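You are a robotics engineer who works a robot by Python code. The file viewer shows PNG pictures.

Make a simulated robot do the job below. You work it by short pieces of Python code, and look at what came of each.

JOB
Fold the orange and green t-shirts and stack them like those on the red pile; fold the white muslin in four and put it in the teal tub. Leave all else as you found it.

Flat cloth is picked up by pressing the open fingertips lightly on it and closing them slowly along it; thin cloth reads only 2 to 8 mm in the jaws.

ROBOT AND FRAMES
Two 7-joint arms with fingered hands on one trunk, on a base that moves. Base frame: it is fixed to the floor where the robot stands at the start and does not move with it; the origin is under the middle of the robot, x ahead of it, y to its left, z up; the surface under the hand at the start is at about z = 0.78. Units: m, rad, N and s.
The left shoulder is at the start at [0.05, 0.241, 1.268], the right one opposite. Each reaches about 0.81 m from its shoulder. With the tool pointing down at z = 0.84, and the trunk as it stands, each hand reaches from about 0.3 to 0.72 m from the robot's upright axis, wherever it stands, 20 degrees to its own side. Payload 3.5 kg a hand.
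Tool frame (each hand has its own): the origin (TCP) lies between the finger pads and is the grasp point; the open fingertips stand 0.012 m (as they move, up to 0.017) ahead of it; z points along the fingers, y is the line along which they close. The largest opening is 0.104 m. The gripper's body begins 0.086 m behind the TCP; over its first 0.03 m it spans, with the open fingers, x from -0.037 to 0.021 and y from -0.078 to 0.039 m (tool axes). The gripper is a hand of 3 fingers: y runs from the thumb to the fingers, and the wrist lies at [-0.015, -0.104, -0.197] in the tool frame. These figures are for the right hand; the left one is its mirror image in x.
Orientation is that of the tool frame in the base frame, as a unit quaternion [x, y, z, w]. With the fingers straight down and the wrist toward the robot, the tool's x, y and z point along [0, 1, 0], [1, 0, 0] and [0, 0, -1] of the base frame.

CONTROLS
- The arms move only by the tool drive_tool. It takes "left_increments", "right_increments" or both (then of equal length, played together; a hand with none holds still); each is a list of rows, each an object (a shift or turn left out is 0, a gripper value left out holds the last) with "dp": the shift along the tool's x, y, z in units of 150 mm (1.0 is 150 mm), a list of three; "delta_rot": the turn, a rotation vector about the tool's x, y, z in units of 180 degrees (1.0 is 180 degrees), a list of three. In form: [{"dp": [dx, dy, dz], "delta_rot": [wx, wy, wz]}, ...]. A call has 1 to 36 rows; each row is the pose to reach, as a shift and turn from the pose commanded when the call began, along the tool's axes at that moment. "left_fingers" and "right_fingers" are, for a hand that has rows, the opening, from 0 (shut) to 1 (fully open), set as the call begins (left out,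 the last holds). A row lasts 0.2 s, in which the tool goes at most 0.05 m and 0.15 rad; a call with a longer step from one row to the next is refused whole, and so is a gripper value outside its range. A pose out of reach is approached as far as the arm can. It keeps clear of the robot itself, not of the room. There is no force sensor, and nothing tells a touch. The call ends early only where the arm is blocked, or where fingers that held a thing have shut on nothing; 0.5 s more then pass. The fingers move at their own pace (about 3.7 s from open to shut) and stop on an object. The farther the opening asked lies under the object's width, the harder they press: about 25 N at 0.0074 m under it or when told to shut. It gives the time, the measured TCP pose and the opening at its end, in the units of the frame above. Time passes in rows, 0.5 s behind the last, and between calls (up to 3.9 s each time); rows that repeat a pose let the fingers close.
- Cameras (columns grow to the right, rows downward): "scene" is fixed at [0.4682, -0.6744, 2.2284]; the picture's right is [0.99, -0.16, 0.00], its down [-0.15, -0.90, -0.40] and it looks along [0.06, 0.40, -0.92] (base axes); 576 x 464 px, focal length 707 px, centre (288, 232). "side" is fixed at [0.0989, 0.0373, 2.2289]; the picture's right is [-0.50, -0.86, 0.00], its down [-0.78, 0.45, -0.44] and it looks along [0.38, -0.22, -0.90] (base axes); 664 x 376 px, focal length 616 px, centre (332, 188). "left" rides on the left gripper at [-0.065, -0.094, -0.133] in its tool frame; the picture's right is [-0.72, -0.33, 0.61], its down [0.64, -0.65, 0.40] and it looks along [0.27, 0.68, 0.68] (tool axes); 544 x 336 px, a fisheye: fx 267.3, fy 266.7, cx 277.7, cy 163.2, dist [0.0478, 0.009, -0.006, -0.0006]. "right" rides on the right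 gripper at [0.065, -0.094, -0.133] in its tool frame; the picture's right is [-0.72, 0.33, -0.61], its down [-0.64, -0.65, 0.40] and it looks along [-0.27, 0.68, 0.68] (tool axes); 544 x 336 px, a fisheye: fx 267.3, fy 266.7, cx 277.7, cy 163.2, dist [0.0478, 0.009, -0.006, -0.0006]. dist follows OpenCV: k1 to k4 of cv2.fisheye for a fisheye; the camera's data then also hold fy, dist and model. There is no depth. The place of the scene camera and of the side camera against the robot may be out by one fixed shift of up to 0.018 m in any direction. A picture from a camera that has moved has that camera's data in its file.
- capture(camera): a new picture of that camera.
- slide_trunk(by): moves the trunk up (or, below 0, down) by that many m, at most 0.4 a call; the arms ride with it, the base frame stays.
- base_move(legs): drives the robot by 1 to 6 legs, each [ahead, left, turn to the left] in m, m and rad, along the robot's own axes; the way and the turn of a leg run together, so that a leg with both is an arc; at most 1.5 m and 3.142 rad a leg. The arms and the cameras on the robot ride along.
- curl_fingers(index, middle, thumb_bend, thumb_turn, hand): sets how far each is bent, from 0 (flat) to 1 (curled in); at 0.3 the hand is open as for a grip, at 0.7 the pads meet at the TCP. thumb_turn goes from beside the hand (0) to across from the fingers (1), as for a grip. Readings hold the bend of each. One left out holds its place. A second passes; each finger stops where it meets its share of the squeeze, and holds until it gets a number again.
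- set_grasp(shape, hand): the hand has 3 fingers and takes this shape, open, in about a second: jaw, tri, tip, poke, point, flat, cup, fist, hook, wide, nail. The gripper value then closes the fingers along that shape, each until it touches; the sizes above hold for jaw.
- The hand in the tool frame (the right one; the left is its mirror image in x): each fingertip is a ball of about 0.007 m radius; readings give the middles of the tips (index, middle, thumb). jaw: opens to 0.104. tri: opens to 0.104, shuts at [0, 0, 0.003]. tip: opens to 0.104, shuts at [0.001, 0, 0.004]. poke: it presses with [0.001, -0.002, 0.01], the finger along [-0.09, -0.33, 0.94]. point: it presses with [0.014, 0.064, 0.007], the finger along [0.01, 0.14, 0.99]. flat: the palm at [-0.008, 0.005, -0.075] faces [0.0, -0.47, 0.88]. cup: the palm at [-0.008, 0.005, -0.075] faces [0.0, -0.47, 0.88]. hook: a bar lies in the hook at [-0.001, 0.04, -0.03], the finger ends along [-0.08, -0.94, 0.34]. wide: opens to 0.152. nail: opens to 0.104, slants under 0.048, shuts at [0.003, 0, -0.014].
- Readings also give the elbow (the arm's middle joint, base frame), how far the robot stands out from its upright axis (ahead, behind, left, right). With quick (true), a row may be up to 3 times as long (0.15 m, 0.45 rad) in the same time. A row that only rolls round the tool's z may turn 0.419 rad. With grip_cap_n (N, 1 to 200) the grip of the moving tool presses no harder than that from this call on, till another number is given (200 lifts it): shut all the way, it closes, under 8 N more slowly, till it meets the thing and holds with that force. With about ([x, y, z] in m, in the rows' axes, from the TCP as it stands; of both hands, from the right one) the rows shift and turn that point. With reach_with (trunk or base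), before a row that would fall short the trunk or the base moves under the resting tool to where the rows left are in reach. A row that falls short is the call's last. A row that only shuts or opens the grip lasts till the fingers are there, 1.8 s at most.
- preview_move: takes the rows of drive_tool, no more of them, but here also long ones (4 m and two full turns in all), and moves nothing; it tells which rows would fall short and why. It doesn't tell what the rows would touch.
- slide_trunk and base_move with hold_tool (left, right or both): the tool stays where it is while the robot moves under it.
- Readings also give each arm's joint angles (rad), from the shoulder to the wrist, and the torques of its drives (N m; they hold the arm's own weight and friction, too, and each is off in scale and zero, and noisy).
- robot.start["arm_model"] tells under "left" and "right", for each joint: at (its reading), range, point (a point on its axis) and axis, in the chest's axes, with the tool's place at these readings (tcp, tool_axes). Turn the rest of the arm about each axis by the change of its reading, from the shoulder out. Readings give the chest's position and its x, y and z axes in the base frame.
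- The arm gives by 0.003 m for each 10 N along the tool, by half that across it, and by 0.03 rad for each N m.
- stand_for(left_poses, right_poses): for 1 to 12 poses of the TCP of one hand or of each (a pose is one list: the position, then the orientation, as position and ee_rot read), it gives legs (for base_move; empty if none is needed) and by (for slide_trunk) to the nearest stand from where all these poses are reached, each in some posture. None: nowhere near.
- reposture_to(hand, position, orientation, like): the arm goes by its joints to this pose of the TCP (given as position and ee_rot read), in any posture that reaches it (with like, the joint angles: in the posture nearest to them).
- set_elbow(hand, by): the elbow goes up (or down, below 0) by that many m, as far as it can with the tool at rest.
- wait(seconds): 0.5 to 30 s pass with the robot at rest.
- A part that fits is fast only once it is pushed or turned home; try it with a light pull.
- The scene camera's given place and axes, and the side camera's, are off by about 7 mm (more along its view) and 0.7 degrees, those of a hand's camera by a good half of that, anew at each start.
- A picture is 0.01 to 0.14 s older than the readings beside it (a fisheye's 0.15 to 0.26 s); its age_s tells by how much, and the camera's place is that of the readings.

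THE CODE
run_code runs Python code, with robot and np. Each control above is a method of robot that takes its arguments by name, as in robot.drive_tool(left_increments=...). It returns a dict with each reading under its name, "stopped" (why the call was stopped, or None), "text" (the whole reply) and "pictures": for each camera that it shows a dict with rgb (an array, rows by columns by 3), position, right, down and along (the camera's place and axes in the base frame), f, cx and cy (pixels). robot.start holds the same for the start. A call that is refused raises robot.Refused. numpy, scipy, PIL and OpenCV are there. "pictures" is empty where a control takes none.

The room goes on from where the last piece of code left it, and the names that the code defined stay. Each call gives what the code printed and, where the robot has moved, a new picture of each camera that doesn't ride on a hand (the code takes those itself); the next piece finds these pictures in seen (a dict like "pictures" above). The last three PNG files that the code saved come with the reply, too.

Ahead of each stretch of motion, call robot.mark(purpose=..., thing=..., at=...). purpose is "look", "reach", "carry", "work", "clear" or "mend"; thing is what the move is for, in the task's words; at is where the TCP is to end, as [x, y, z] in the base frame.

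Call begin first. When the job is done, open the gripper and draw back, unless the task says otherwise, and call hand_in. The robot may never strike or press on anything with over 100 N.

Request:
begin()

```text
The code runs in /workdir/runs/start0.
clock: 0.0
left_position: [0.5631, 0.0658, 1.2797]
left_ee_rot: [0.707, 0.707, -0.001, 0.001]
left_opening: 0.1037
left_shape: jaw
left_bend: [0.3, 0.3, 0.3, 0.97]
left_fingertips: [[-0.0068, 0.0586, 0.0034], [0.0114, 0.0592, 0.0043], [-0.0007, -0.059, 0.0021]]
left_joint angles: [1.923, 0.288, -1.255, 1.367, 1.176, -1.686, 0.998]
left_joint torques: [15.62, 1.37, 5.72, 0.22, -0.27, 0.42, -0.05]
left_elbow: [0.333, 0.3, 1.356]
right_position: [0.3701, -0.3257, 1.2925]
right_ee_rot: [0.705, 0.709, 0.002, -0.002]
right_opening: 0.1037
right_shape: jaw
right_bend: [0.3, 0.3, 0.3, 0.97]
right_fingertips: [[0.0062, 0.058, 0.0028], [-0.011, 0.0585, 0.0044], [-0.0001, -0.0585, 0.0017]]
right_joint angles: [0.295, 2.077, 0.37, 2.155, 1.911, -1.229, 0.726]
right_joint torques: [5.33, 7.34, 4.23, -3.85, -0.33, 0.53, -0.06]
right_elbow: [0.043, -0.499, 1.426]
trunk travel left (down, up): [-0.364, 0.39]
robot x, y, heading: [0.0023, -0.0002, -0.001]
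stands out: [0.64, 0.24, 0.37, 0.58]
chest position: [0.0296, -0.0, 1.2695]
chest axes: [[0.9966, 0.0, -0.0822], [0.0, 1.0, 0.0], [0.0822, 0.0, 0.9966]]
at 0 s; pictures: scene, side
```

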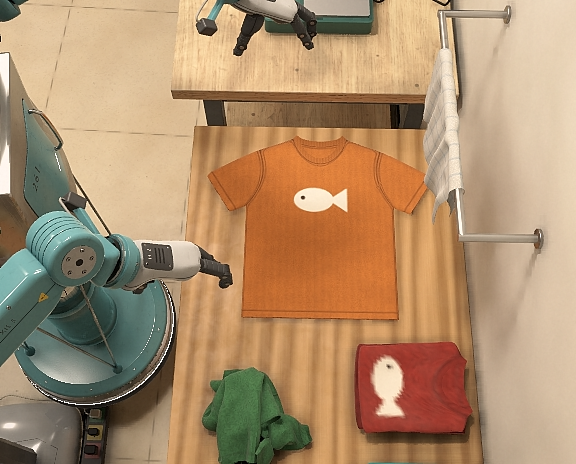

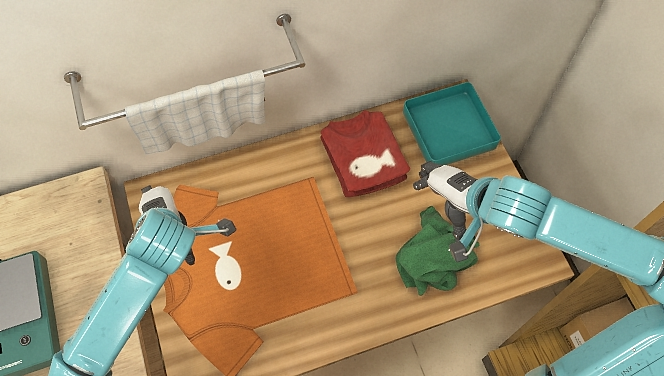

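```python
import numpy as np, cv2, json
from PIL import Image
print(robot.start.keys())
for k,v in robot.start.items():
    if k not in('pictures','text'): print(k, v)
for c,p in robot.start['pictures'].items():
    print(c,{k:(v if k!='rgb' else v.shape) for k,v in p.items()})
def up(rgb,name,s=2,box=None):
    im=Image.fromarray(rgb)
    if box: im=im.crop(box)
    im=im.resize((int(im.width*s),int(im.height*s)),Image.LANCZOS); im.save(name)
P0=robot.start['pictures']
up(P0['scene']['rgb'],'a.png',2.5)
up(P0['side']['rgb'],'b.png',2.5)
```

```text
dict_keys(['stopped', 'text', 'clock', 'left_position', 'left_ee_rot', 'left_opening', 'left_shape', 'left_bend', 'left_fingertips', 'left_joint angles', 'left_joint torques', 'left_elbow', 'right_position', 'right_ee_rot', 'right_opening', 'right_shape', 'right_bend', 'right_fingertips', 'right_joint angles', 'right_joint torques', 'right_elbow', 'trunk travel left (down, up)', 'robot x, y, heading', 'stands out', 'chest position', 'chest axes', 'pictures', 'arm_model'])
stopped None
clock 0.0
left_position [0.5631, 0.0658, 1.2797]
left_ee_rot [0.707, 0.707, -0.001, 0.001]
left_opening 0.1037
left_shape jaw
left_bend [0.3, 0.3, 0.3, 0.97]
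left_fingertips [[-0.0068, 0.0586, 0.0034], [0.0114, 0.0592, 0.0043], [-0.0007, -0.059, 0.0021]]
left_joint angles [1.923, 0.288, -1.255, 1.367, 1.176, -1.686, 0.998]
left_joint torques [15.62, 1.37, 5.72, 0.22, -0.27, 0.42, -0.05]
left_elbow [0.333, 0.3, 1.356]
right_position [0.3701, -0.3257, 1.2925]
right_ee_rot [0.705, 0.709, 0.002, -0.002]
right_opening 0.1037
right_shape jaw
right_bend [0.3, 0.3, 0.3, 0.97]
right_fingertips [[0.0062, 0.058, 0.0028], [-0.011, 0.0585, 0.0044], [-0.0001, -0.0585, 0.0017]]
right_joint angles [0.295, 2.077, 0.37, 2.155, 1.911, -1.229, 0.726]
right_joint torques [5.33, 7.34, 4.23, -3.85, -0.33, 0.53, -0.06]
right_elbow [0.043, -0.499, 1.426]
trunk travel left (down, up) [-0.364, 0.39]
robot x, y, heading [0.0023, -0.0002, -0.001]
stands out [0.64, 0.24, 0.37, 0.58]
chest position [0.0296, -0.0, 1.2695]
chest axes [[0.9966, 0.0, -0.0822], [0.0, 1.0, 0.0], [0.0822, 0.0, 0.9966]]
arm_model {'left': {'at': [1.92388, 0.28815, -1.25419, 1.36589, 1.17618, -1.68581, 0.9978], 'range': [[-1.15192, 2.96706], [-0.40143, 2.56563], [-2.56563, 2.56563], [0.03491, 2.51327], [-2.86234, 2.86234], [-2.00713, 2.00713], [-3.00197, 3.00197]], 'point': [[0.02, 0.1735, 0.0], [0.02, 0.2405, 0.0], [0.1014, 0.2662, 0.03], [0.2955, 0.3001, 0.1111], [0.349, 0.2391, 0.1578], [0.4106, 0.0811, 0.242], [0.4472, 0.0811, 0.2009]], 'axis': [[0.0, -1.0, 0.0], [-0.3458, 0.0, 0.9383], [-0.8996, -0.2842, -0.3315], [0.4117, -0.2985, -0.8611], [-0.3257, 0.8342, -0.4449], [-0.6275, -0.5427, -0.5583], [-0.6651, 0.001, 0.7467]], 'slides': [False, False, False, False, False, False, False], 'tcp': [0.5309, 0.0658, 0.054], 'tool_axes': [[0.0001, 1.0, -0.0012], [0.9966, 0.0, 0.0818], [0.0818, -0.0012, -0.9966]]}, 'right': {'at': [0.29531, 2.07764, 0.36966, 2.15496, 1.91096, -1.22958, 0.72641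], 'range': [[-1.15192, 2.96706], [-0.40143, 2.56563], [-2.56563, 2.56563], [0.03491, 2.51327], [-2.86234, 2.86234], [-2.00713, 2.00713], [-3.00197, 3.00197]], 'point': [[0.02, -0.1735, 0.0], [0.02, -0.2405, 0.0], [0.0072, -0.3196, 0.042], [0.0004, -0.4992, 0.1565], [0.0761, -0.4614, 0.1966], [0.2172, -0.3424, 0.2387], [0.2538, -0.342, 0.1976]], 'axis': [[0.0, -1.0, 0.0], [-0.9567, 0.0, -0.2911], [-0.1413, -0.8743, 0.4644], [-0.583, 0.4526, 0.6747], [0.7454, 0.6285, 0.2225], [0.4993, -0.7474, 0.4384], [0.6657, 0.0071, -0.7462]], 'slides': [False, False, False, False, False, False, False], 'tcp': [0.3375, -0.3257, 0.0508], 'tool_axes': [[-0.005, 1.0, 0.005], [0.9966, 0.0046, 0.0826], [0.0826, 0.0054, -0.9966]]}}
scene {'position': array([ 0.4682, -0.6744,  2.2284]), 'right': array([ 0.9869, -0.1611,  0.    ]), 'down': array([-0.1475, -0.9036, -0.4023]), 'along': array([ 0.0648,  0.397 , -0.9155]), 'f': 707.1, 'cx': 288.0, 'cy': 232.0, 'age_s': 0.094, 'rgb': (464, 576, 3)}
right {'position': array([ 0.2756, -0.2623,  1.4259]), 'right': array([ 0.3279, -0.7213,  0.6102]), 'down': array([-0.6499, -0.641 , -0.4084]), 'along': array([ 0.6856, -0.2627, -0.6789]), 'f': 267.3, 'cx': 277.7, 'cy': 163.2, 'fy': 266.7, 'dist': array([ 0.0478,  0.009 , -0.006 , -0.0006]), 'model': 'fisheye', 'age_s': 0.249, 'rgb': (336, 544, 3)}
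left {'position': array([4.6910e-01, 1.3000e-03, 1.4133e+00]), 'right': array([-0.3267, -0.7198, -0.6125]), 'down': array([-0.6518,  0.6408, -0.4055]), 'along': array([ 0.6844,  0.2668, -0.6785]), 'f': 267.3, 'cx': 277.7, 'cy': 163.2, 'fy': 266.7, 'dist': array([ 0.0478,  0.009 , -0.006 , -0.0006]), 'model': 'fisheye', 'age_s': 0.208, 'rgb': (336, 544, 3)}
side {'position': array([0.0989, 0.0373, 2.2289]), 'right': array([-0.5037, -0.8639,  0.    ]), 'down': array([-0.7754,  0.4521, -0.441 ]), 'along': array([ 0.3809, -0.2221, -0.8975]), 'f': 616.5, 'cx': 332.0, 'cy': 188.0, 'age_s': 0.098, 'rgb': (376, 664, 3)}
at 0 s; pictures: a.png, b.png
```

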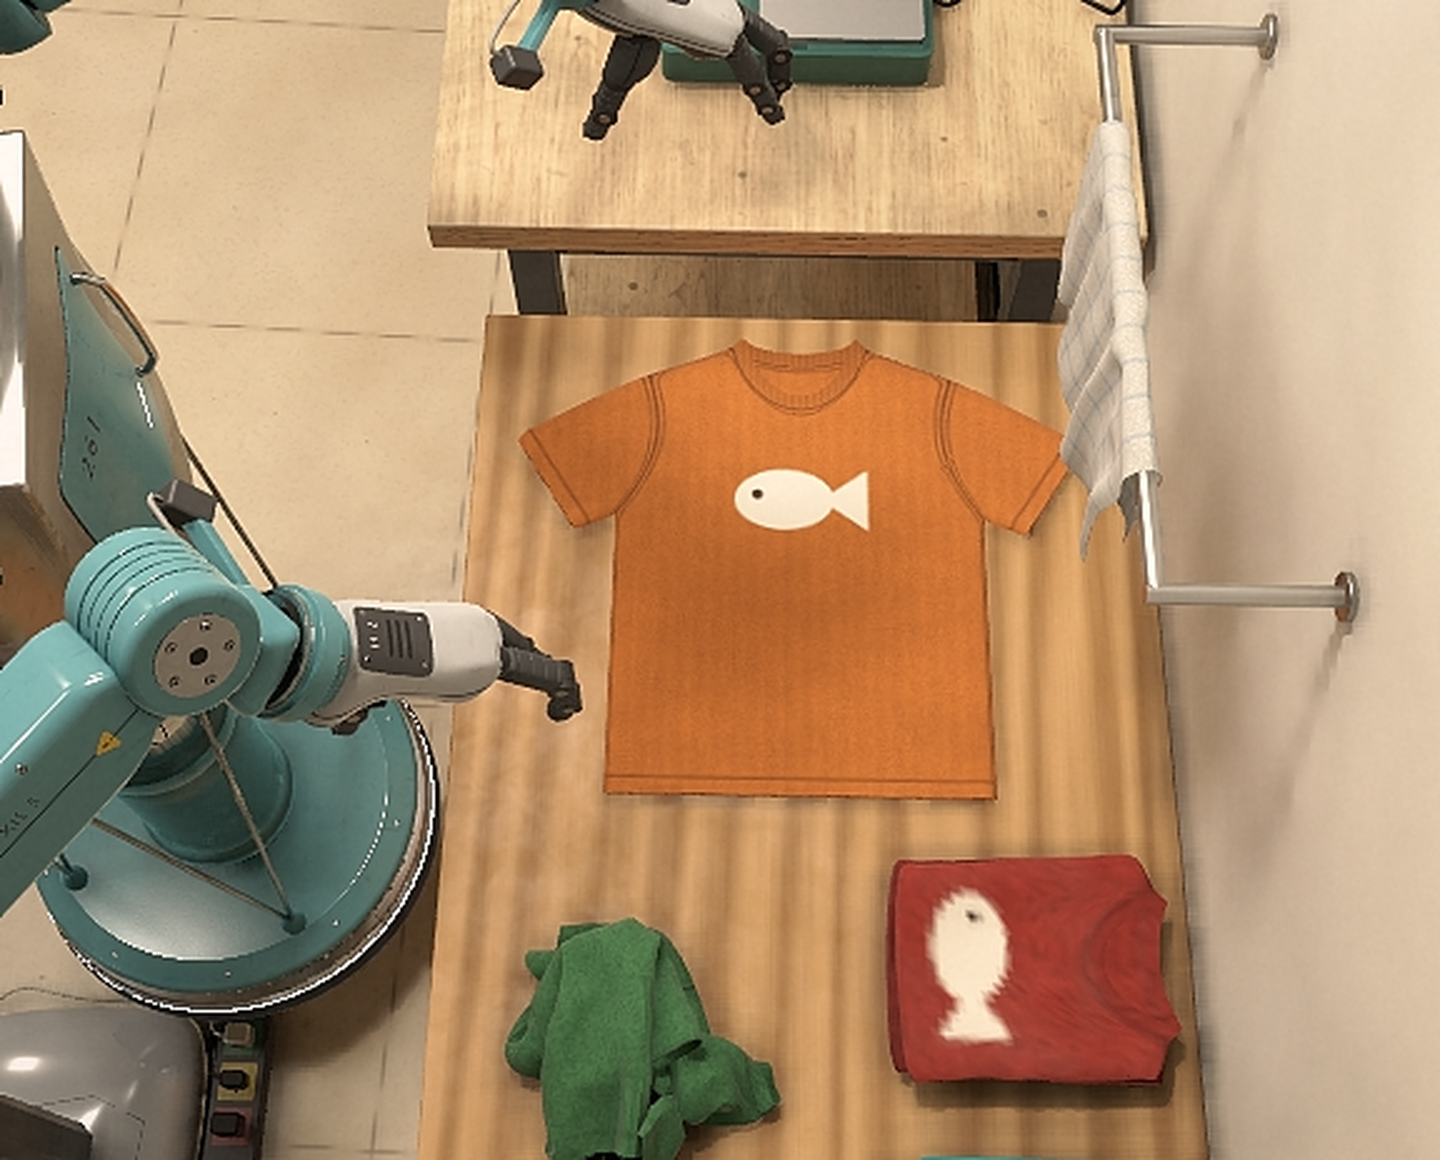

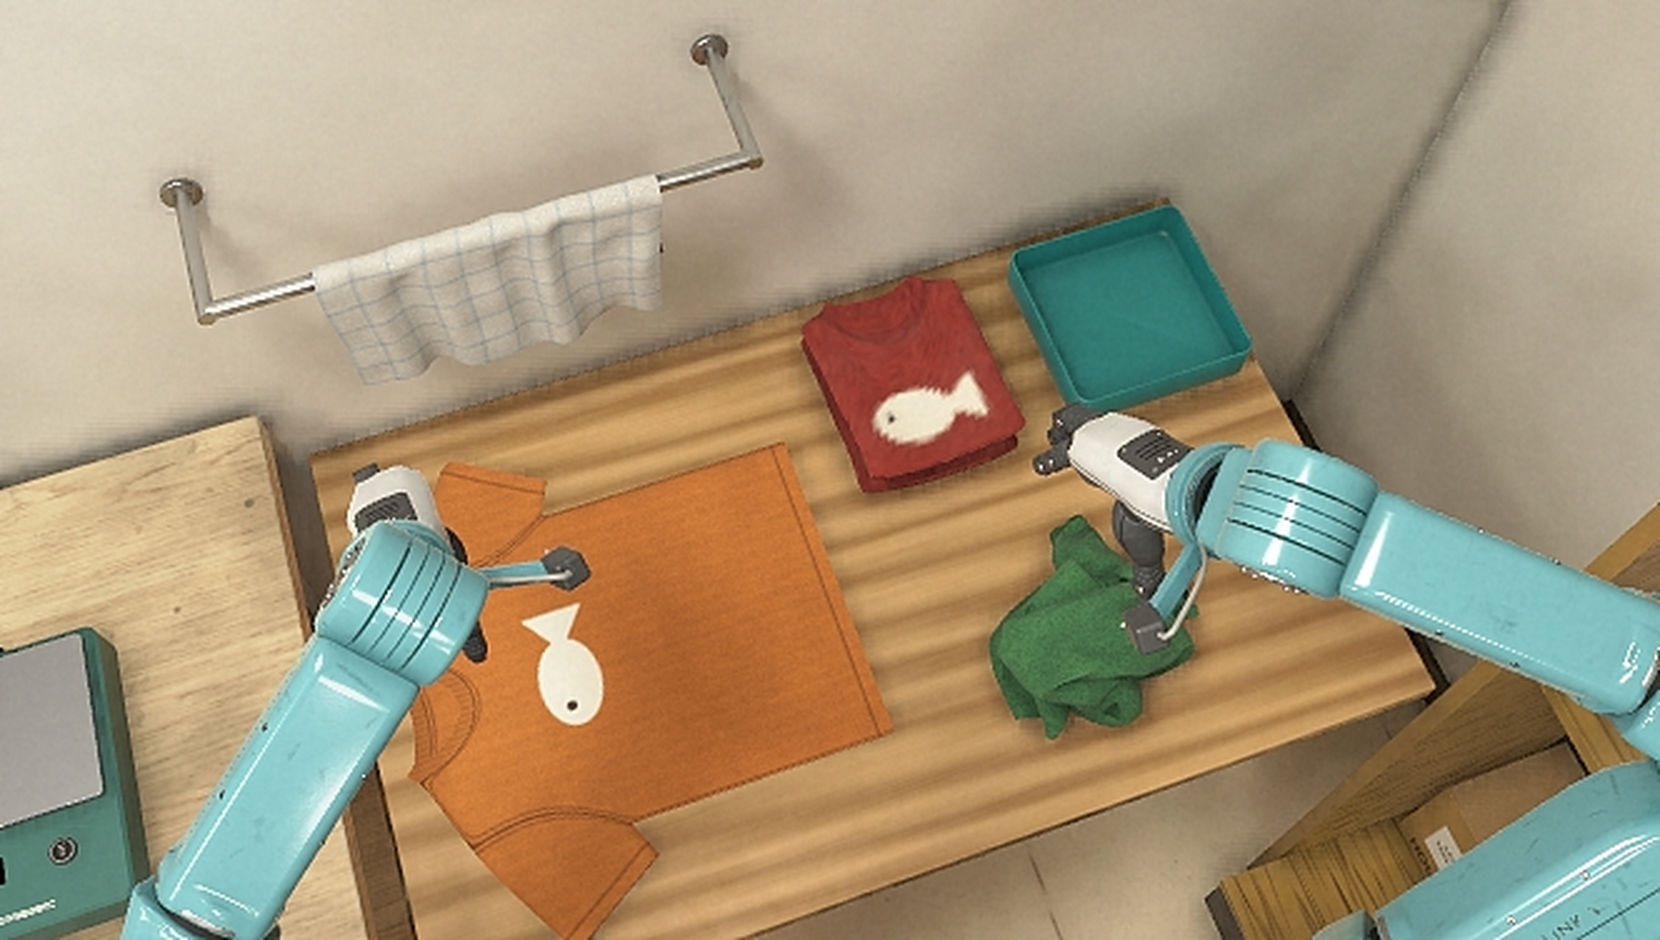

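```python
up(P0['left']['rgb'],'a.png',2.5)
up(P0['right']['rgb'],'b.png',2.5)
def ray(p,u,v):
    if p.get('model')=='fisheye':
        K=np.array([[p['f'],0,p['cx']],[0,p['fy'],p['cy']],[0,0,1]])
        q=cv2.fisheye.undistortPoints(np.array([[[u,v]]],float),K,np.array(p['dist'],float))[0,0]
        x,y=q
    else:
        x=(u-p['cx'])/p['f']; y=(v-p['cy'])/p['f']
    d=np.array(p['along'])+x*np.array(p['right'])+y*np.array(p['down'])
    return np.array(p['position'],float),d/np.linalg.norm(d)
def onz(p,u,v,z):
    o,d=ray(p,u,v); return o+d*(z-o[2])/d[2]
def tri(obs):
    A=np.zeros((3,3));b=np.zeros(3)
    rs=[ray(*o) for o in obs]
    for o,d in rs:
        M=np.eye(3)-np.outer(d,d);A+=M;b+=M@o
    X=np.linalg.solve(A,b)
    return X,[np.linalg.norm(np.cross(X-o,d)) for o,d in rs]
def proj(p,X):
    X=np.atleast_2d(np.array(X,float))-np.array(p['position'])
    c=np.stack([X@np.array(p['right']),X@np.array(p['down']),X@np.array(p['along'])],-1)
    if p.get('model')=='fisheye':
        r=np.hypot(c[:,0],c[:,1]);th=np.arctan2(r,c[:,2]);k=p['dist']
        td=th*(1+k[0]*th**2+k[1]*th**4+k[2]*th**6+k[3]*th**8)
        s=td/np.maximum(r,1e-9)
        return np.stack([p['cx']+p['f']*s*c[:,0],p['cy']+p['fy']*s*c[:,1]],-1)
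    return np.stack([p['cx']+p['f']*c[:,0]/c[:,2],p['cy']+p['f']*c[:,1]/c[:,2]],-1)
np.set_printoptions(precision=4,suppress=True,linewidth=150)
S=P0['scene'];D=P0['side']
pairs={'hem near':((606,793),(892,733)),'hem far':((997,799),(785,443)),'eye':((757,494),(572,705)),'tail1':((868,471),(523,622)),'tail2':((868,531),(579,603)),'pit near':((616,514),(636,822)),'sleeve near low':((574,528),(658,854)),'sleeve far low':((1030,535),(546,481)),'table corner':None,'redeye':((972,916),(891,419)),'rail R':((1153,596),(755,160)),'rail L':((1103,33),(207,318)),'wall R':((1347,597),(708,48)),'wall L':((1268,35),(181,192))}
for k,v in pairs.items():
    if v is None: continue
    X,e=tri([(S,v[0][0]/2.5-.5,v[0][1]/2.5-.5),(D,v[1][0]/2.5-.5,v[1][1]/2.5-.5)])
    print(k,X,np.round(e,4), onz(S,v[0][0]/2.5-.5,v[0][1]/2.5-.5,.78),onz(D,v[1][0]/2.5-.5,v[1][1]/2.5-.5,.78))
```

```text
hem near [ 0.4407 -0.2278  0.7872] [0.002 0.002] [ 0.4423 -0.2246  0.78  ] [ 0.4407 -0.23    0.78  ]
hem far [ 0.7621 -0.2902  0.7987] [0.0036 0.0036] [ 0.7692 -0.2833  0.78  ] [ 0.7672 -0.2958  0.78  ]
eye [0.615  0.0251 0.7989] [0.0001 0.0001] [0.617  0.0345 0.78  ] [0.6218 0.025  0.78  ]
tail1 [0.7168 0.0303 0.8004] [0.0016 0.0016] [0.7218 0.0413 0.78  ] [0.724  0.0294 0.78  ]
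tail2 [ 0.7067 -0.0269  0.7979] [0.0003 0.0003] [ 0.71   -0.0186  0.78  ] [ 0.7141 -0.0279  0.78  ]
pit near [0.4849 0.0242 0.8   ] [0.002 0.002] [0.4869 0.0351 0.78  ] [0.4884 0.0231 0.78  ]
sleeve near low [0.4475 0.0193 0.7963] [0.0002 0.0002] [0.4474 0.0273 0.78  ] [0.4513 0.019  0.78  ]
sleeve far low [ 0.8466 -0.056   0.7992] [0.0025 0.0025] [ 0.854  -0.0462  0.78  ] [ 0.854  -0.0582  0.78  ]
redeye [ 0.7145 -0.3901  0.8333] [0.0027 0.0027] [ 0.7265 -0.3779  0.78  ] [ 0.7353 -0.4075  0.78  ]
rail R [ 0.7961 -0.296   1.2311] [0.0028 0.0028] [ 0.9484 -0.1225  0.78  ] [ 1.1069 -0.4478  0.78  ]
rail L [0.875  0.1349 1.2306] [0.0017 0.0017] [1.0611 0.5024 0.78  ] [1.2225 0.1779 0.78  ]
wall R [ 0.9123 -0.3169  1.2356] [0.0018 0.0018] [ 1.1188 -0.1513  0.78  ] [ 1.2823 -0.48    0.78  ]
wall L [0.9891 0.1106 1.237 ] [0.0001 0.0001] [1.2291 0.4723 0.78  ] [1.3995 0.1445 0.78  ]
at 0 s; pictures: a.png, b.png
```

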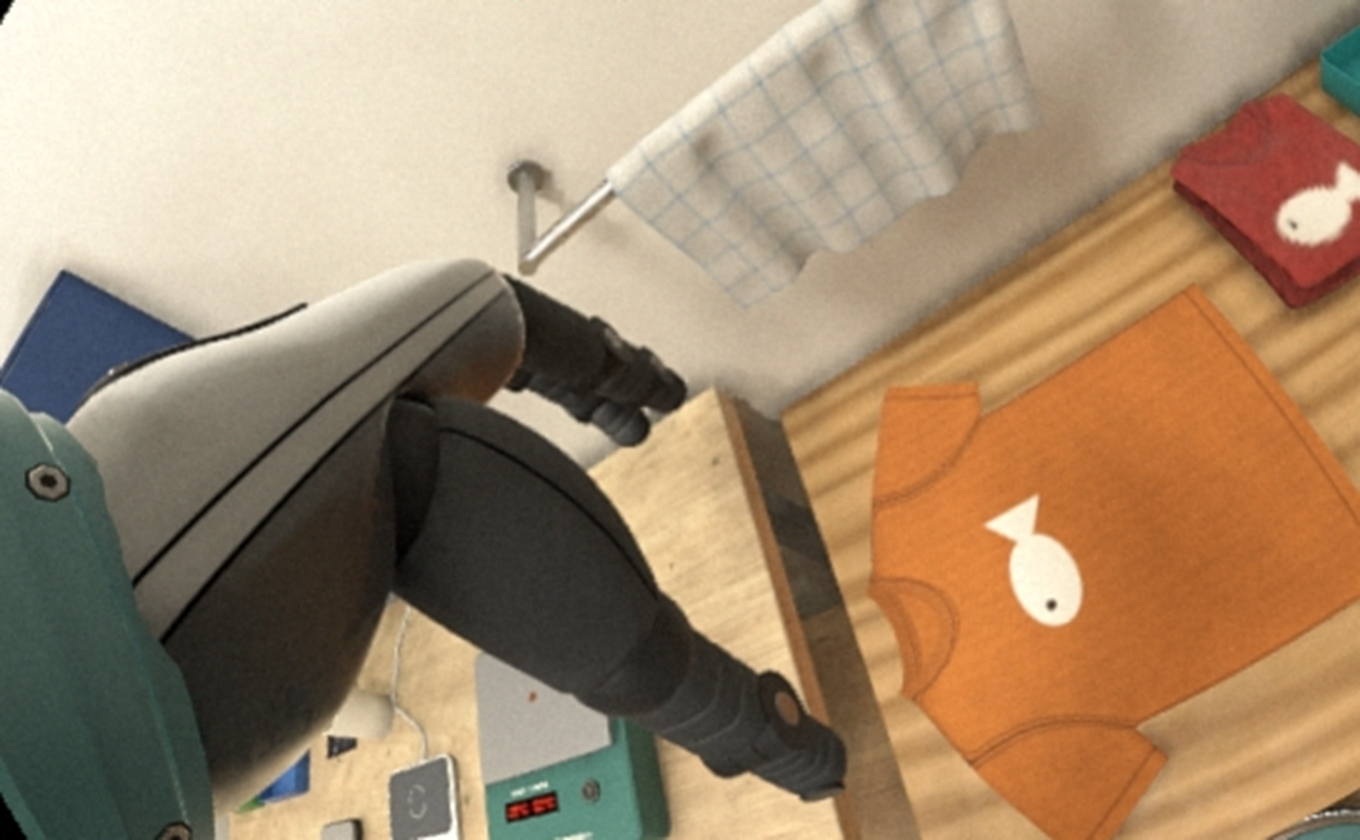

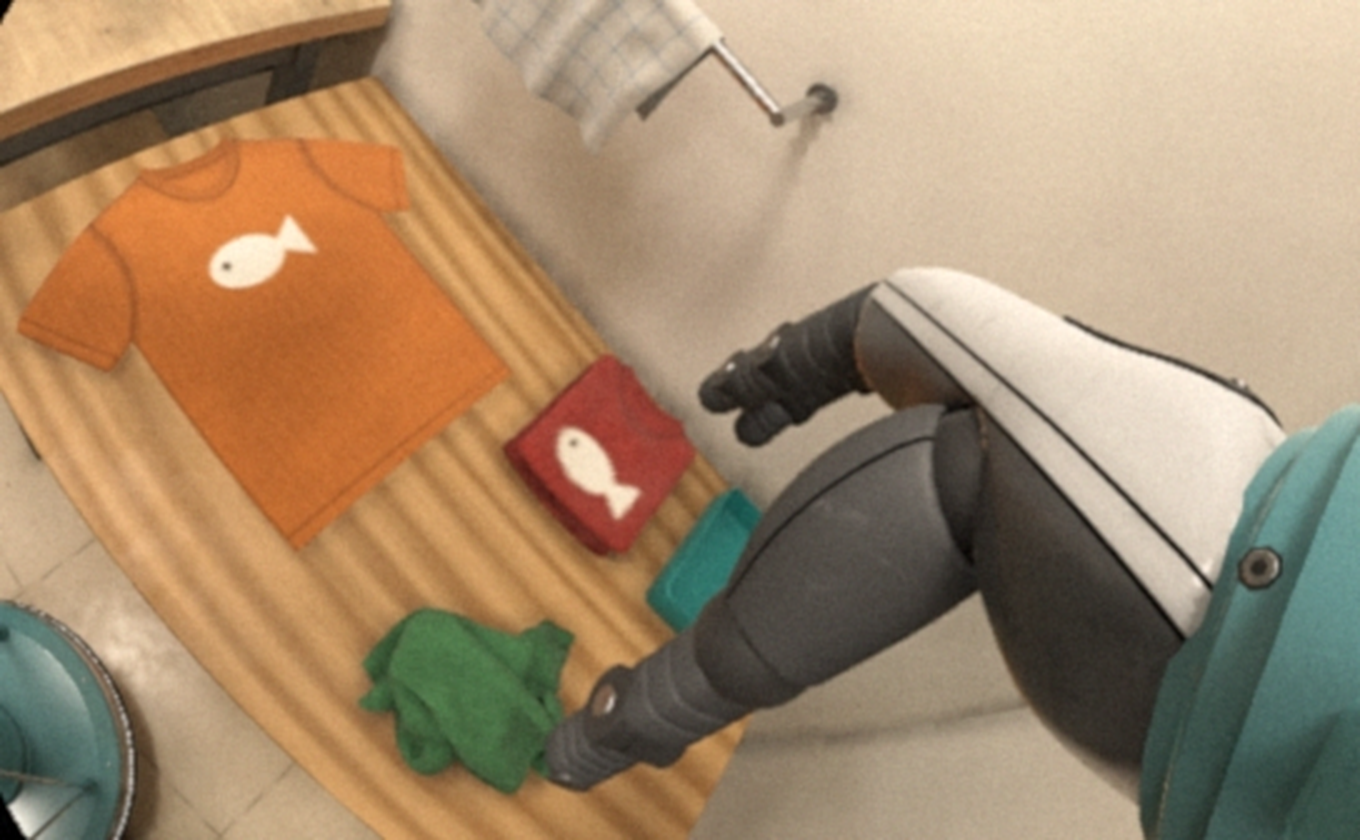

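```python
from scipy.optimize import least_squares
from scipy.spatial.transform import Rotation as Rot
obs={
'hem near':dict(scene=(606,793),side=(892,733),right=(297,549)),
'hem far':dict(scene=(997,799),side=(785,443),right=(510,375),left=(1195,284)),
'eye':dict(scene=(757,494),side=(572,705),right=(226,266),left=(1050,604)),
'tail1':dict(scene=(868,471),side=(523,622),right=(290,215),left=(986,525)),
'tail2':dict(scene=(868,531),side=(579,603),right=(317,251),left=(1038,495)),
'sl near low':dict(scene=(574,528),side=(658,854),right=(110,371),left=(1167,758)),
'sl near high':dict(scene=(519,441),right=(19,331)),
'sl far low':dict(scene=(1030,535),side=(546,481),right=(408,209),left=(976,384)),
'sl far high':dict(side=(445,464),right=(402,150),left=(886,387)),
'tc far left':dict(side=(311,455),right=(372,78),left=(782,412)),
'redeye':dict(scene=(972,916),side=(891,419),right=(573,442),left=(1293,224)),
'rail R':dict(scene=(1153,596),side=(755,160),right=(778,119)),
'rail L':dict(scene=(1103,33),side=(207,318),left=(527,264)),
'wall R':dict(scene=(1347,597),side=(708,48),right=(823,99)),
'wall L':dict(scene=(1268,35),side=(181,192),left=(526,178)),
}
flat=['hem near','hem far','eye','tail1','tail2','sl near low','sl near high','sl far low','sl far high']
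cams=['scene','side','left','right']
def adj(p,x):
    q=dict(p); R=np.stack([p['right'],p['down'],p['along']],1)
    R2=R@Rot.from_rotvec(x[3:6]).as_matrix()
    q['position']=np.array(p['position'])+R@x[:3]
    q['right'],q['down'],q['along']=R2.T
    return q
names=list(obs)
X0=np.array([tri([(P0[c],u/2.5-.5,v/2.5-.5) for c,(u,v) in obs[n].items()])[0] for n in names])
def res(x):
    r=[];cs={c:adj(P0[c],x[6*i:6*i+6]) for i,c in enumerate(cams)}
    X=x[25:].reshape(-1,3);z=x[24]
    for j,n in enumerate(names):
        for c,(u,v) in obs[n].items():
            r+=list((proj(cs[c],X[j])[0]-np.array([u/2.5-.5,v/2.5-.5]))/0.6)
        if n in flat: r.append((X[j,2]-z)/0.001)
    for i,c in enumerate(cams):
        s=[.01,.01,.014,.009,.009,.009] if i<2 else [.003,.003,.004,.005,.005,.005]
        r+=list(x[6*i:6*i+6]/s)
    return np.array(r)
sol=least_squares(res,np.r_[np.zeros(24),.785,X0.ravel()])
x=sol.x;print(sol.cost,x[:24].reshape(4,6),x[24])
cov=np.linalg.inv(sol.jac.T@sol.jac);print('sd z',cov[24,24]**.5)
for n,X in zip(names,x[25:].reshape(-1,3)):print(n,X)
CAL={c:x[6*i:6*i+6].copy() for i,c in enumerate(cams)}
def cal(pics,c): return adj(pics[c],CAL[c])
S=cal(P0,'scene');D=cal(P0,'side')
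ZT=x[24]
for n,p,uv in [('near left',S,(487,316)),('far right',D,(1168,199)),('near right',D,(1436,690)),('far left',D,(311,455)),('near edge',S,(418,1159)),('near edge',D,(724,939))]:
    print(n,onz(p,uv[0]/2.5-.5,uv[1]/2.5-.5,ZT-.002))
```

```text
26.84775456559693 [[-0.0009  0.0044  0.0008  0.0007  0.0021  0.0008]
 [ 0.0043 -0.0026  0.0034 -0.0024 -0.0068 -0.0078]
 [ 0.0007 -0.0003  0.0033 -0.0009 -0.0023  0.0025]
 [-0.     -0.0006 -0.0041 -0.0023  0.0084 -0.0054]] 0.7809931406310815
sd z 0.007570945920851506
hem near [ 0.4438 -0.2278  0.7807]
hem far [ 0.7687 -0.2877  0.7807]
eye [0.6199 0.03   0.7812]
tail1 [0.723  0.0355 0.7813]
tail2 [ 0.7124 -0.0223  0.7812]
sl near low [0.4501 0.0221 0.7812]
sl near high [0.4113 0.1189 0.781 ]
sl far low [ 0.8543 -0.0497  0.7808]
sl far high [0.926  0.0302 0.7809]
tc far left [1.0028 0.1514 0.7786]
redeye [ 0.7214 -0.389   0.818 ]
rail R [ 0.8026 -0.2945  1.2197]
rail L [0.8814 0.1407 1.2192]
wall R [ 0.9206 -0.3155  1.2223]
wall L [0.9994 0.1189 1.2206]
near left [0.3965 0.2603 0.779 ]
far right [ 0.8263 -0.8209  0.779 ]
near right [ 0.2166 -0.7102  0.779 ]
far left [1.0044 0.1507 0.779 ]
near edge [ 0.2585 -0.4982  0.779 ]
near edge [0.3528 0.0045 0.779 ]
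at 0 s; pictures: none, as the robot has not moved
```

```python
TH=np.radians(-10.35)
U=np.array([np.cos(TH),np.sin(TH),0]);V=np.array([-np.sin(TH),np.cos(TH),0]);Z=np.array([0,0,1.])
ZT=0.78
def T2B(u,v,z): return u*U+v*V+z*Z
def B2T(X): X=np.array(X);return np.array([X@U,X@V,X[...,2]]).T
def plan(p,z=ZT,u0=0.28,u1=1.02,v0=-0.72,v1=0.40,s=1400,grid=0.05):
    # picture: up = +u (away from the robot), left = +v
    W=int((v1-v0)*s);H=int((u1-u0)*s)
    vv=v1-(np.arange(W)+.5)/s;uu=u1-(np.arange(H)+.5)/s
    UU,VV=np.meshgrid(uu,vv,indexing='ij')
    X=UU[...,None]*U+VV[...,None]*V+z*Z
    q=proj(p,X.reshape(-1,3)).reshape(H,W,2).astype(np.float32)
    im=cv2.remap(np.ascontiguousarray(p['rgb']),q[...,0],q[...,1],cv2.INTER_CUBIC)
    if grid:
        ov=im.copy()
        for u in np.arange(np.ceil(u0/grid)*grid,u1,grid):
            y=int((u1-u)*s);cv2.line(ov,(0,y),(W,y),(0,0,255),1)
        for v in np.arange(np.ceil(v0/grid)*grid,v1,grid):
            xx=int((v1-v)*s);cv2.line(ov,(xx,0),(xx,H),(0,0,255),1)
        im=cv2.addWeighted(im,.75,ov,.25,0)
        for u in np.arange(np.ceil(u0/grid)*grid,u1,grid):
            y=int((u1-u)*s);cv2.putText(im,'%.2f'%u,(2,y+4),0,.45,(0,0,160),1,cv2.LINE_AA)
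        for v in np.arange(np.ceil(v0/grid)*grid,v1,grid):
            xx=int((v1-v)*s);cv2.putText(im,'%.2f'%v,(xx-18,12),0,.42,(0,0,160),1,cv2.LINE_AA)
    return im
def sv(im,n): Image.fromarray(im).save(n)
sv(plan(S),'a.png');sv(plan(D),'b.png')
for n,X in zip(names,x[25:].reshape(-1,3)):print(n,B2T(X))
```

```text
hem near [ 0.4775 -0.1444  0.7807]
hem far [ 0.8079 -0.145   0.7807]
eye [0.6045 0.1409 0.7812]
tail1 [0.7048 0.1648 0.7813]
tail2 [0.7048 0.106  0.7812]
sl near low [0.4388 0.1026 0.7812]
sl near high [0.3832 0.1909 0.781 ]
sl far low [0.8493 0.1046 0.7808]
sl far high [0.9055 0.1961 0.7809]
tc far left [0.9592 0.3291 0.7786]
redeye [ 0.7795 -0.2531  0.818 ]
rail R [ 0.8425 -0.1455  1.2197]
rail L [0.8418 0.2968 1.2192]
wall R [ 0.9624 -0.145   1.2223]
wall L [0.9617 0.2965 1.2206]
at 0 s; pictures: a.png, b.png
```

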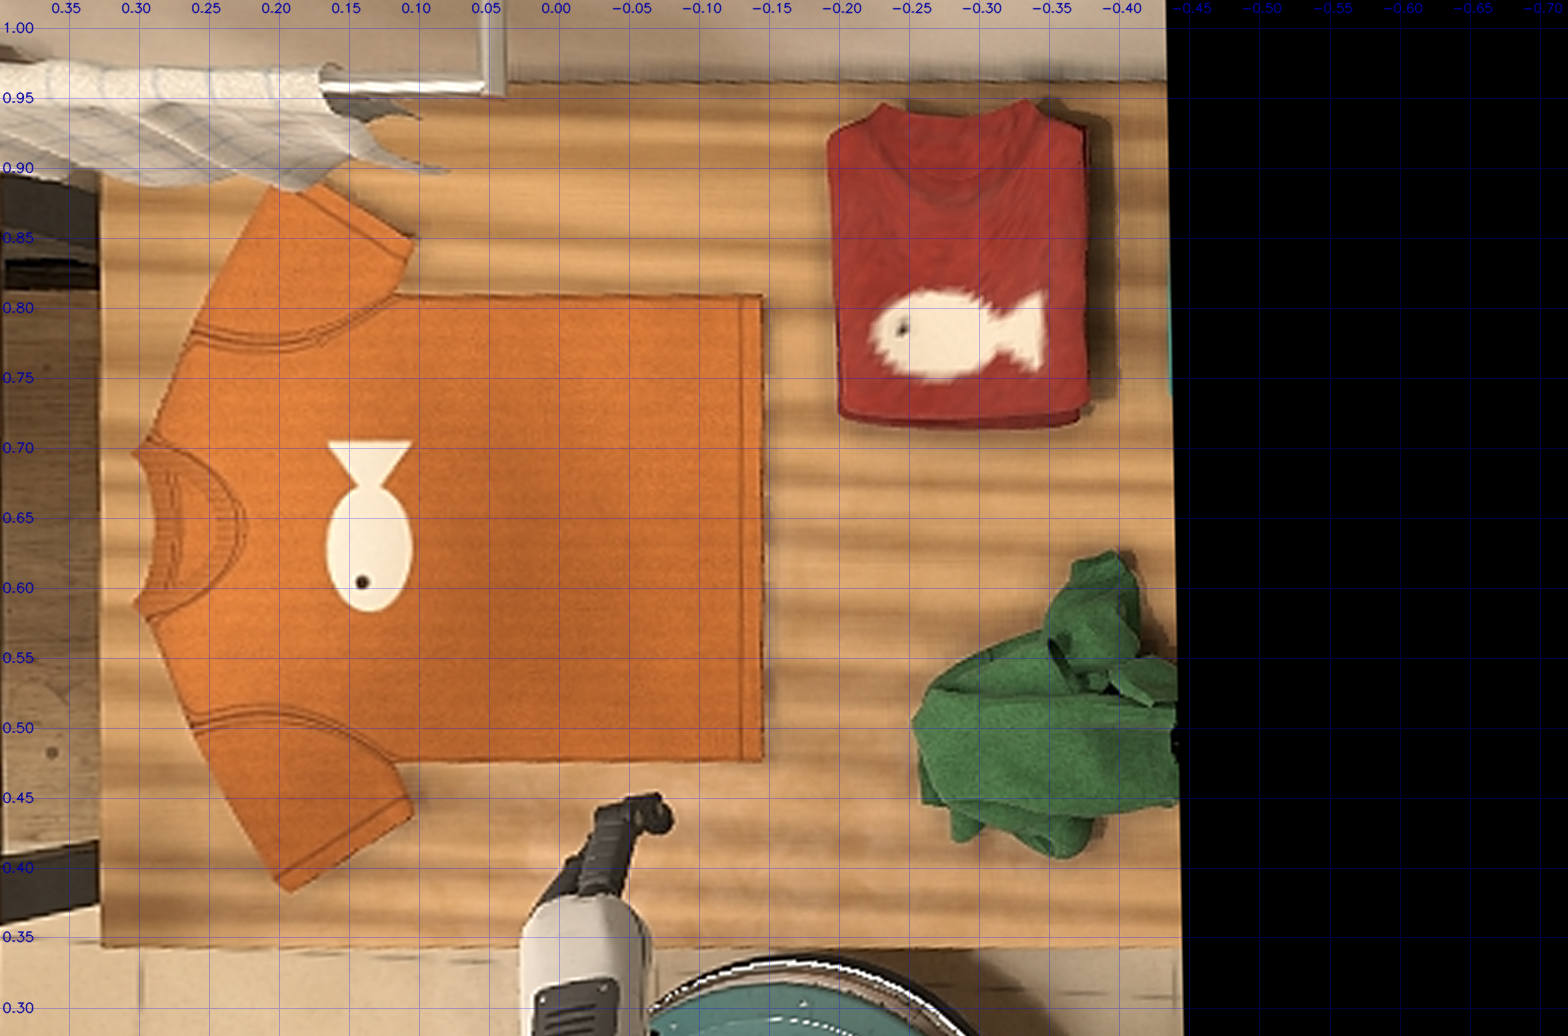

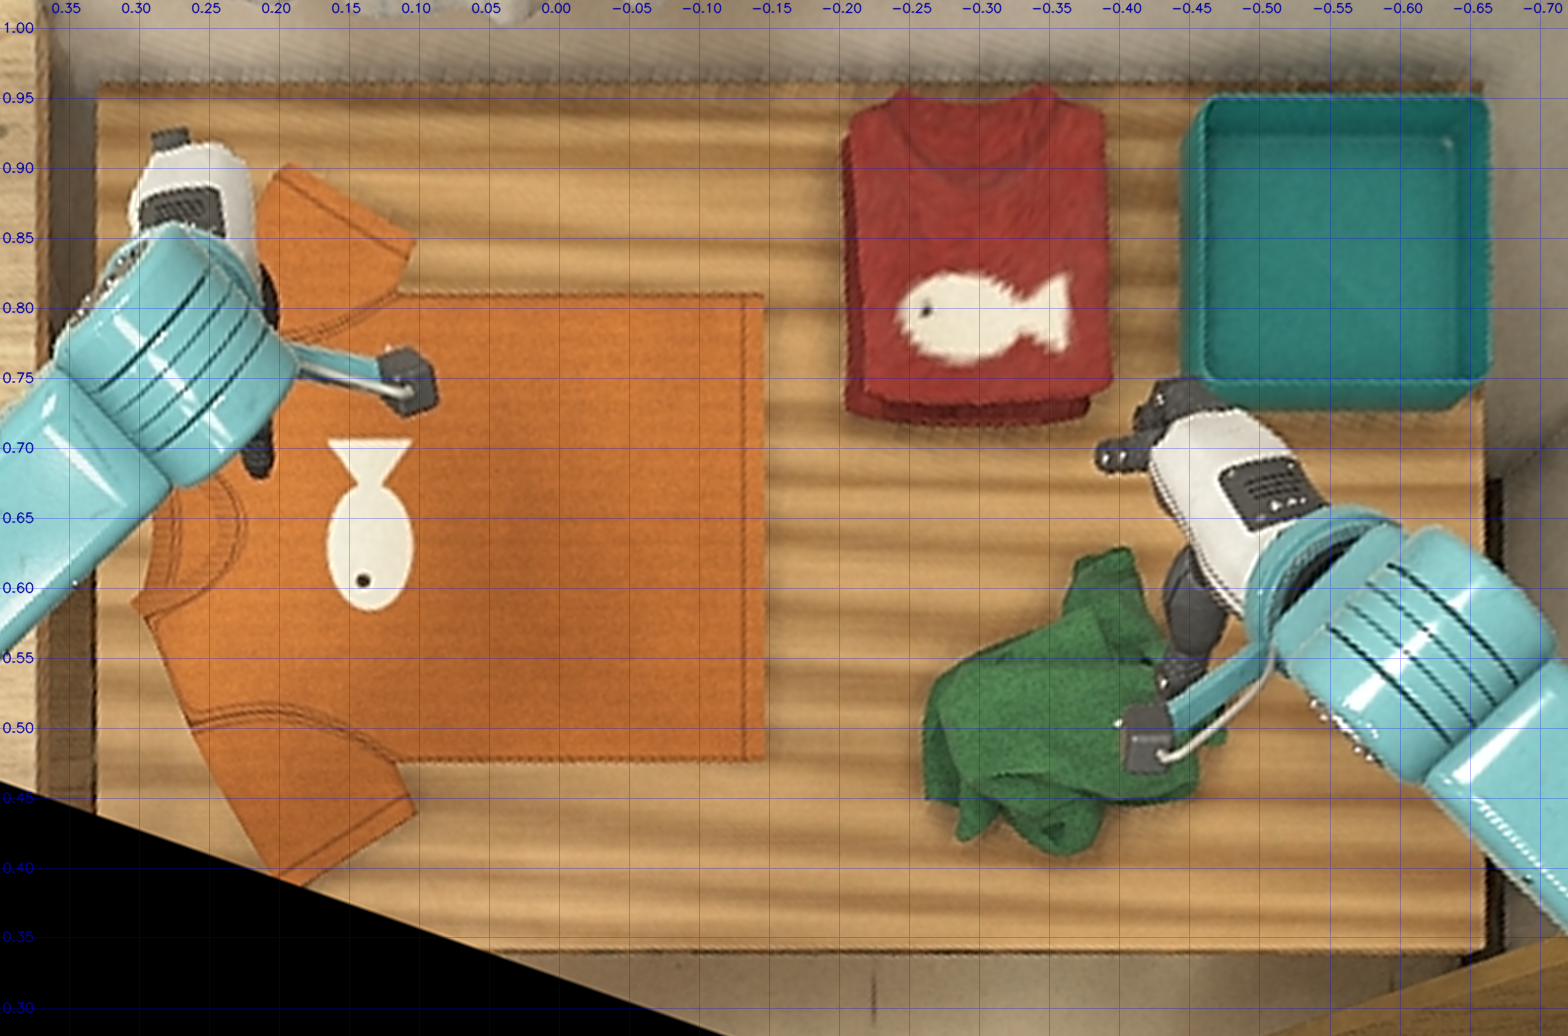

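```python
sv(plan(S,z=0.0,u0=-0.35,u1=0.75,v0=-0.9,v1=0.7,s=800,grid=.1),'a.png');sv(plan(D,z=0.0,u0=-0.35,u1=0.75,v0=-1.3,v1=0.3,s=800,grid=.1),'b.png')
L0=cal(P0,'left');R0=cal(P0,'right')
def T(obs,s=2.5):
    X,e=tri([(p,u/s-.5,v/s-.5) for p,u,v in obs]);return B2T(X),np.round(e,4)
print('bench far corner',T([(D,262,417),(L0,717,388)]))
print('bench near corner', [B2T(onz(S,428/2.5,226/2.5,z)) for z in (.85,.9,.95)])
print('muslin front R corner',T([(S,1085,560),(D,662,305),(R0,592,152),(L0,1033,128)]))
print('muslin front L corner',T([(D,366,385),(L0,748,307)]))
print('muslin back R corner',T([(S,1124,541),(R0,642,120)]))
print('muslin top R',T([(S,1140,472),(D,657,178),(R0,720,38)]))
print('muslin top L',T([(S,1112,121),(D,314,270),(L0,608,177)]))
for z in (1.0,1.1,1.2,1.3): print(z,'chest handle',B2T(onz(S,155/2.5,360/2.5,z)),'plate',B2T(onz(S,190/2.5,470/2.5,z)))
up(P0['scene']['rgb'],'c.png',4,(0,40,200,464))
```

```text
bench far corner (array([0.9433, 0.3432, 0.9015]), array([0.0015, 0.0015]))
bench near corner [array([0.2943, 0.3784, 0.85  ]), array([0.3047, 0.3434, 0.9   ]), array([0.3151, 0.3085, 0.95  ])]
muslin front R corner (array([ 0.8389, -0.0457,  1.0556]), array([0.0008, 0.0036, 0.0023, 0.004 ]))
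muslin front L corner (array([0.8404, 0.2151, 1.0661]), array([0.0006, 0.0006]))
muslin back R corner (array([ 0.8532, -0.0583,  1.1146]), array([0., 0.]))
muslin top R (array([ 0.8399, -0.0644,  1.231 ]), array([0.0015, 0.0022, 0.001 ]))
muslin top L (array([0.8428, 0.2099, 1.2301]), array([0.0021, 0.0042, 0.0026]))
1.0 chest handle [0.1177 0.1411 1.    ] plate [0.1594 0.0428 1.    ]
1.1 chest handle [0.1555 0.082  1.1   ] plate [ 0.1938 -0.0083  1.1   ]
1.2 chest handle [0.1933 0.0229 1.2   ] plate [ 0.2282 -0.0593  1.2   ]
1.3 chest handle [ 0.2311 -0.0361  1.3   ] plate [ 0.2626 -0.1104  1.3   ]
at 0 s; pictures: a.png, b.png, c.png
```

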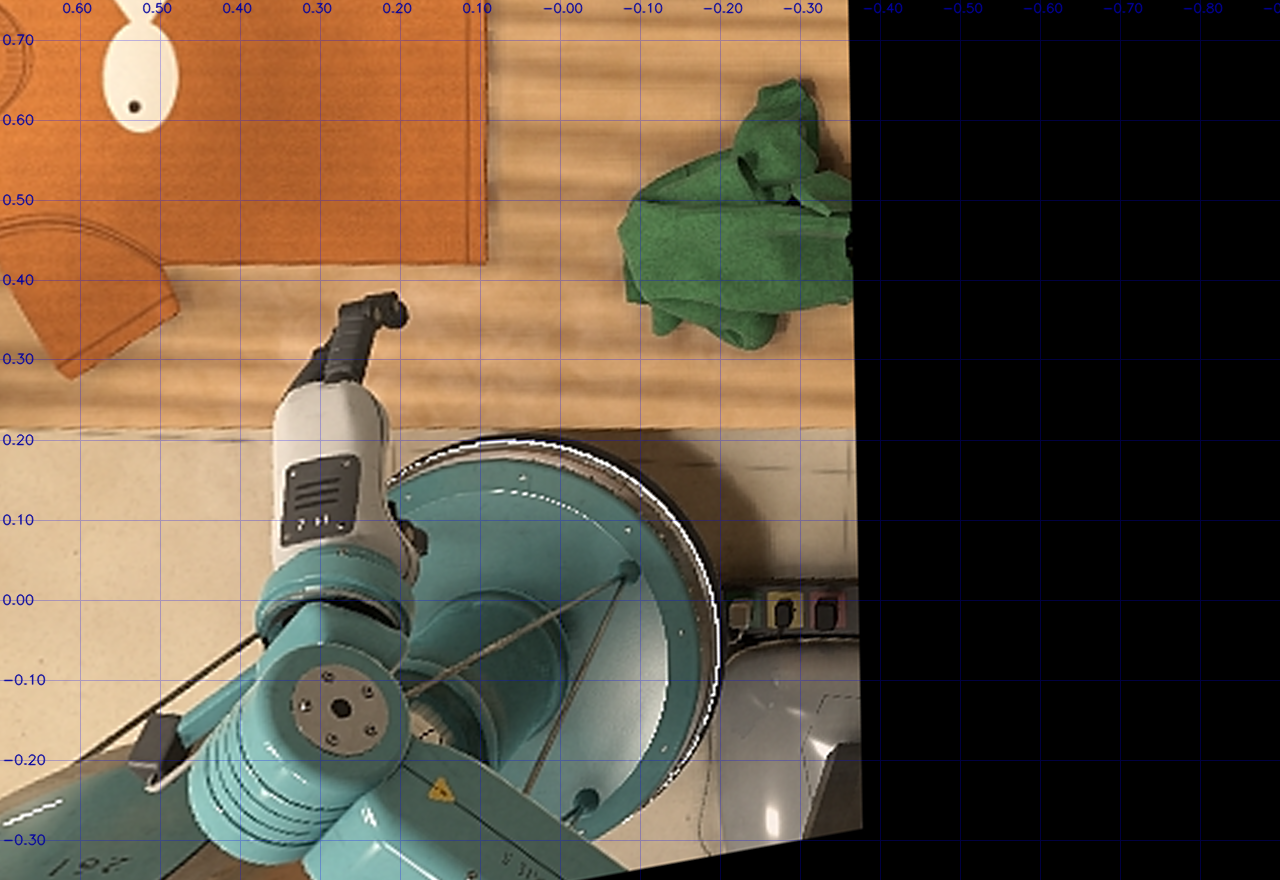

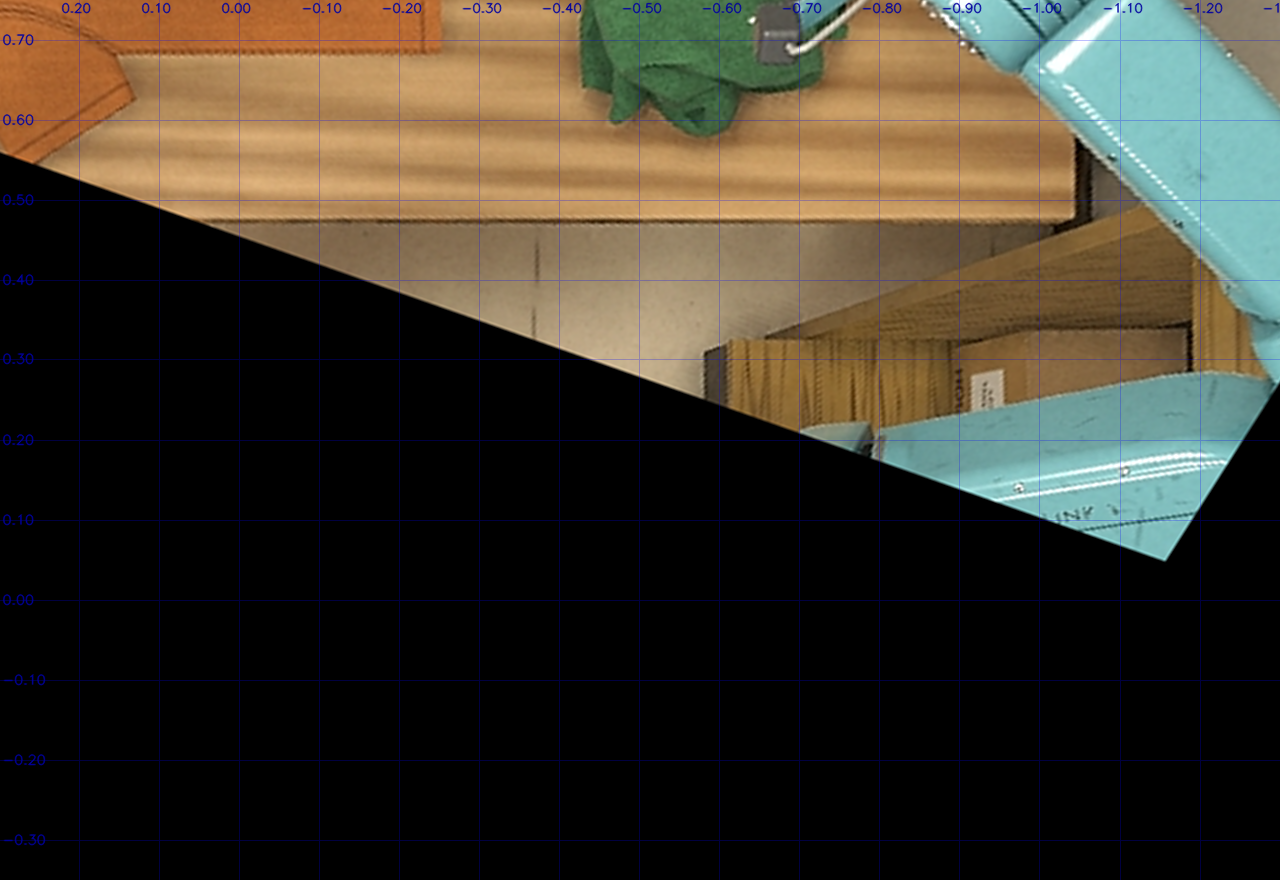

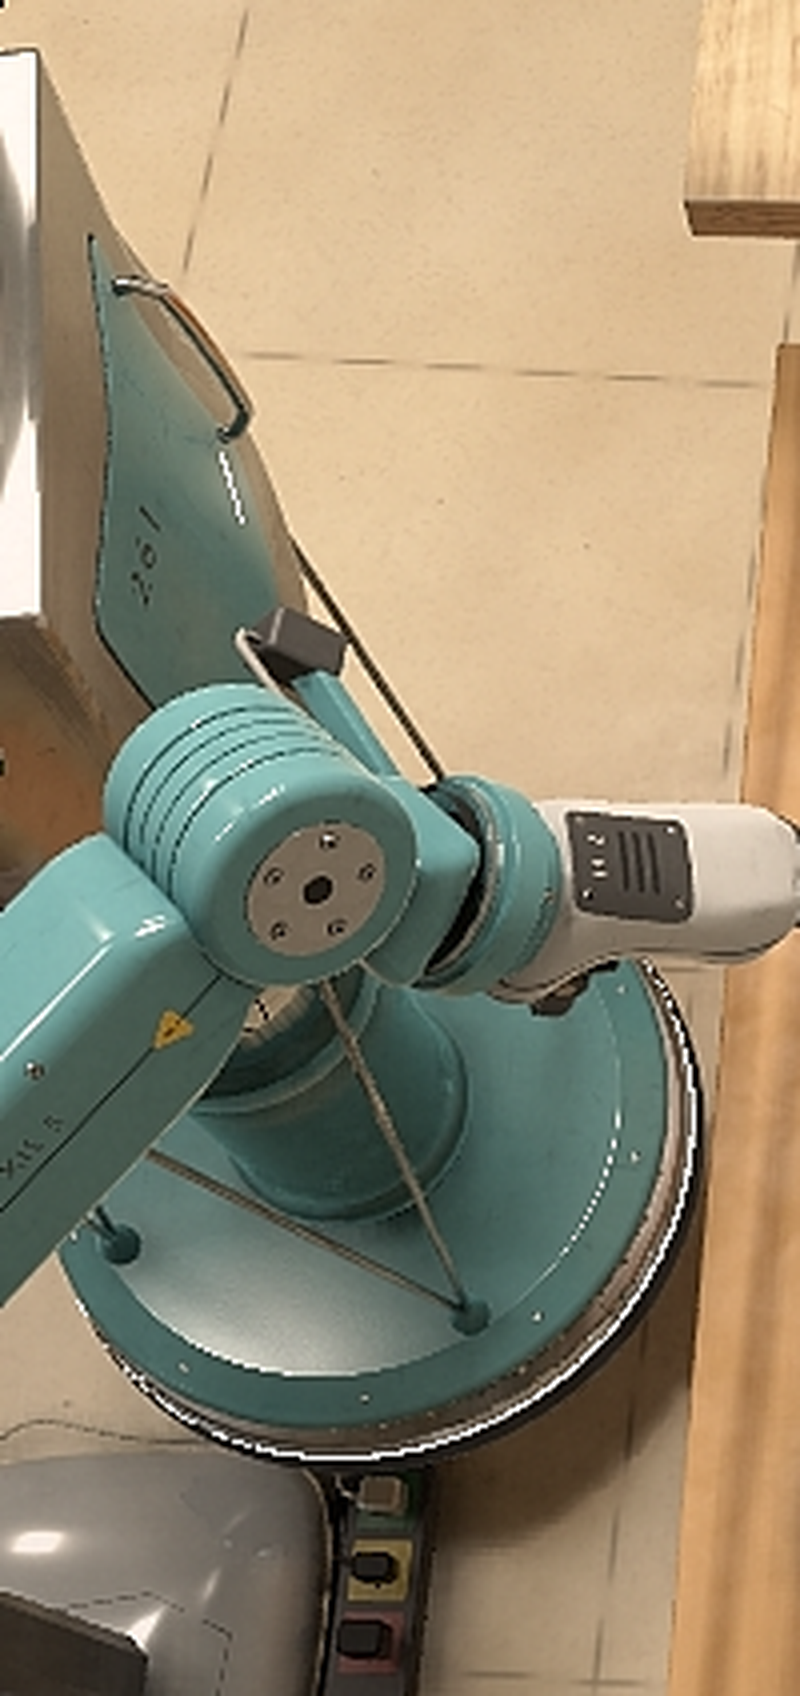

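```python
r=robot.capture(camera='scene');p=r['pictures']['scene']
g=(255*(p['rgb']/255.)**0.65).astype(np.uint8)
up(g,'a.png',8,(0,370,170,464))
r=robot.capture(camera='side');p=r['pictures']['side']
g=(255*(p['rgb']/255.)**0.65).astype(np.uint8)
up(g,'b.png',6,(450,190,664,376))
G=p['rgb']
up(p['rgb'],'c.png',9,(385,195,495,305))
import inspect
print([m for m in dir(robot) if not m.startswith('_')])
```

```text
['Refused', 'start']
at 0 s; pictures: a.png, b.png, c.png
```

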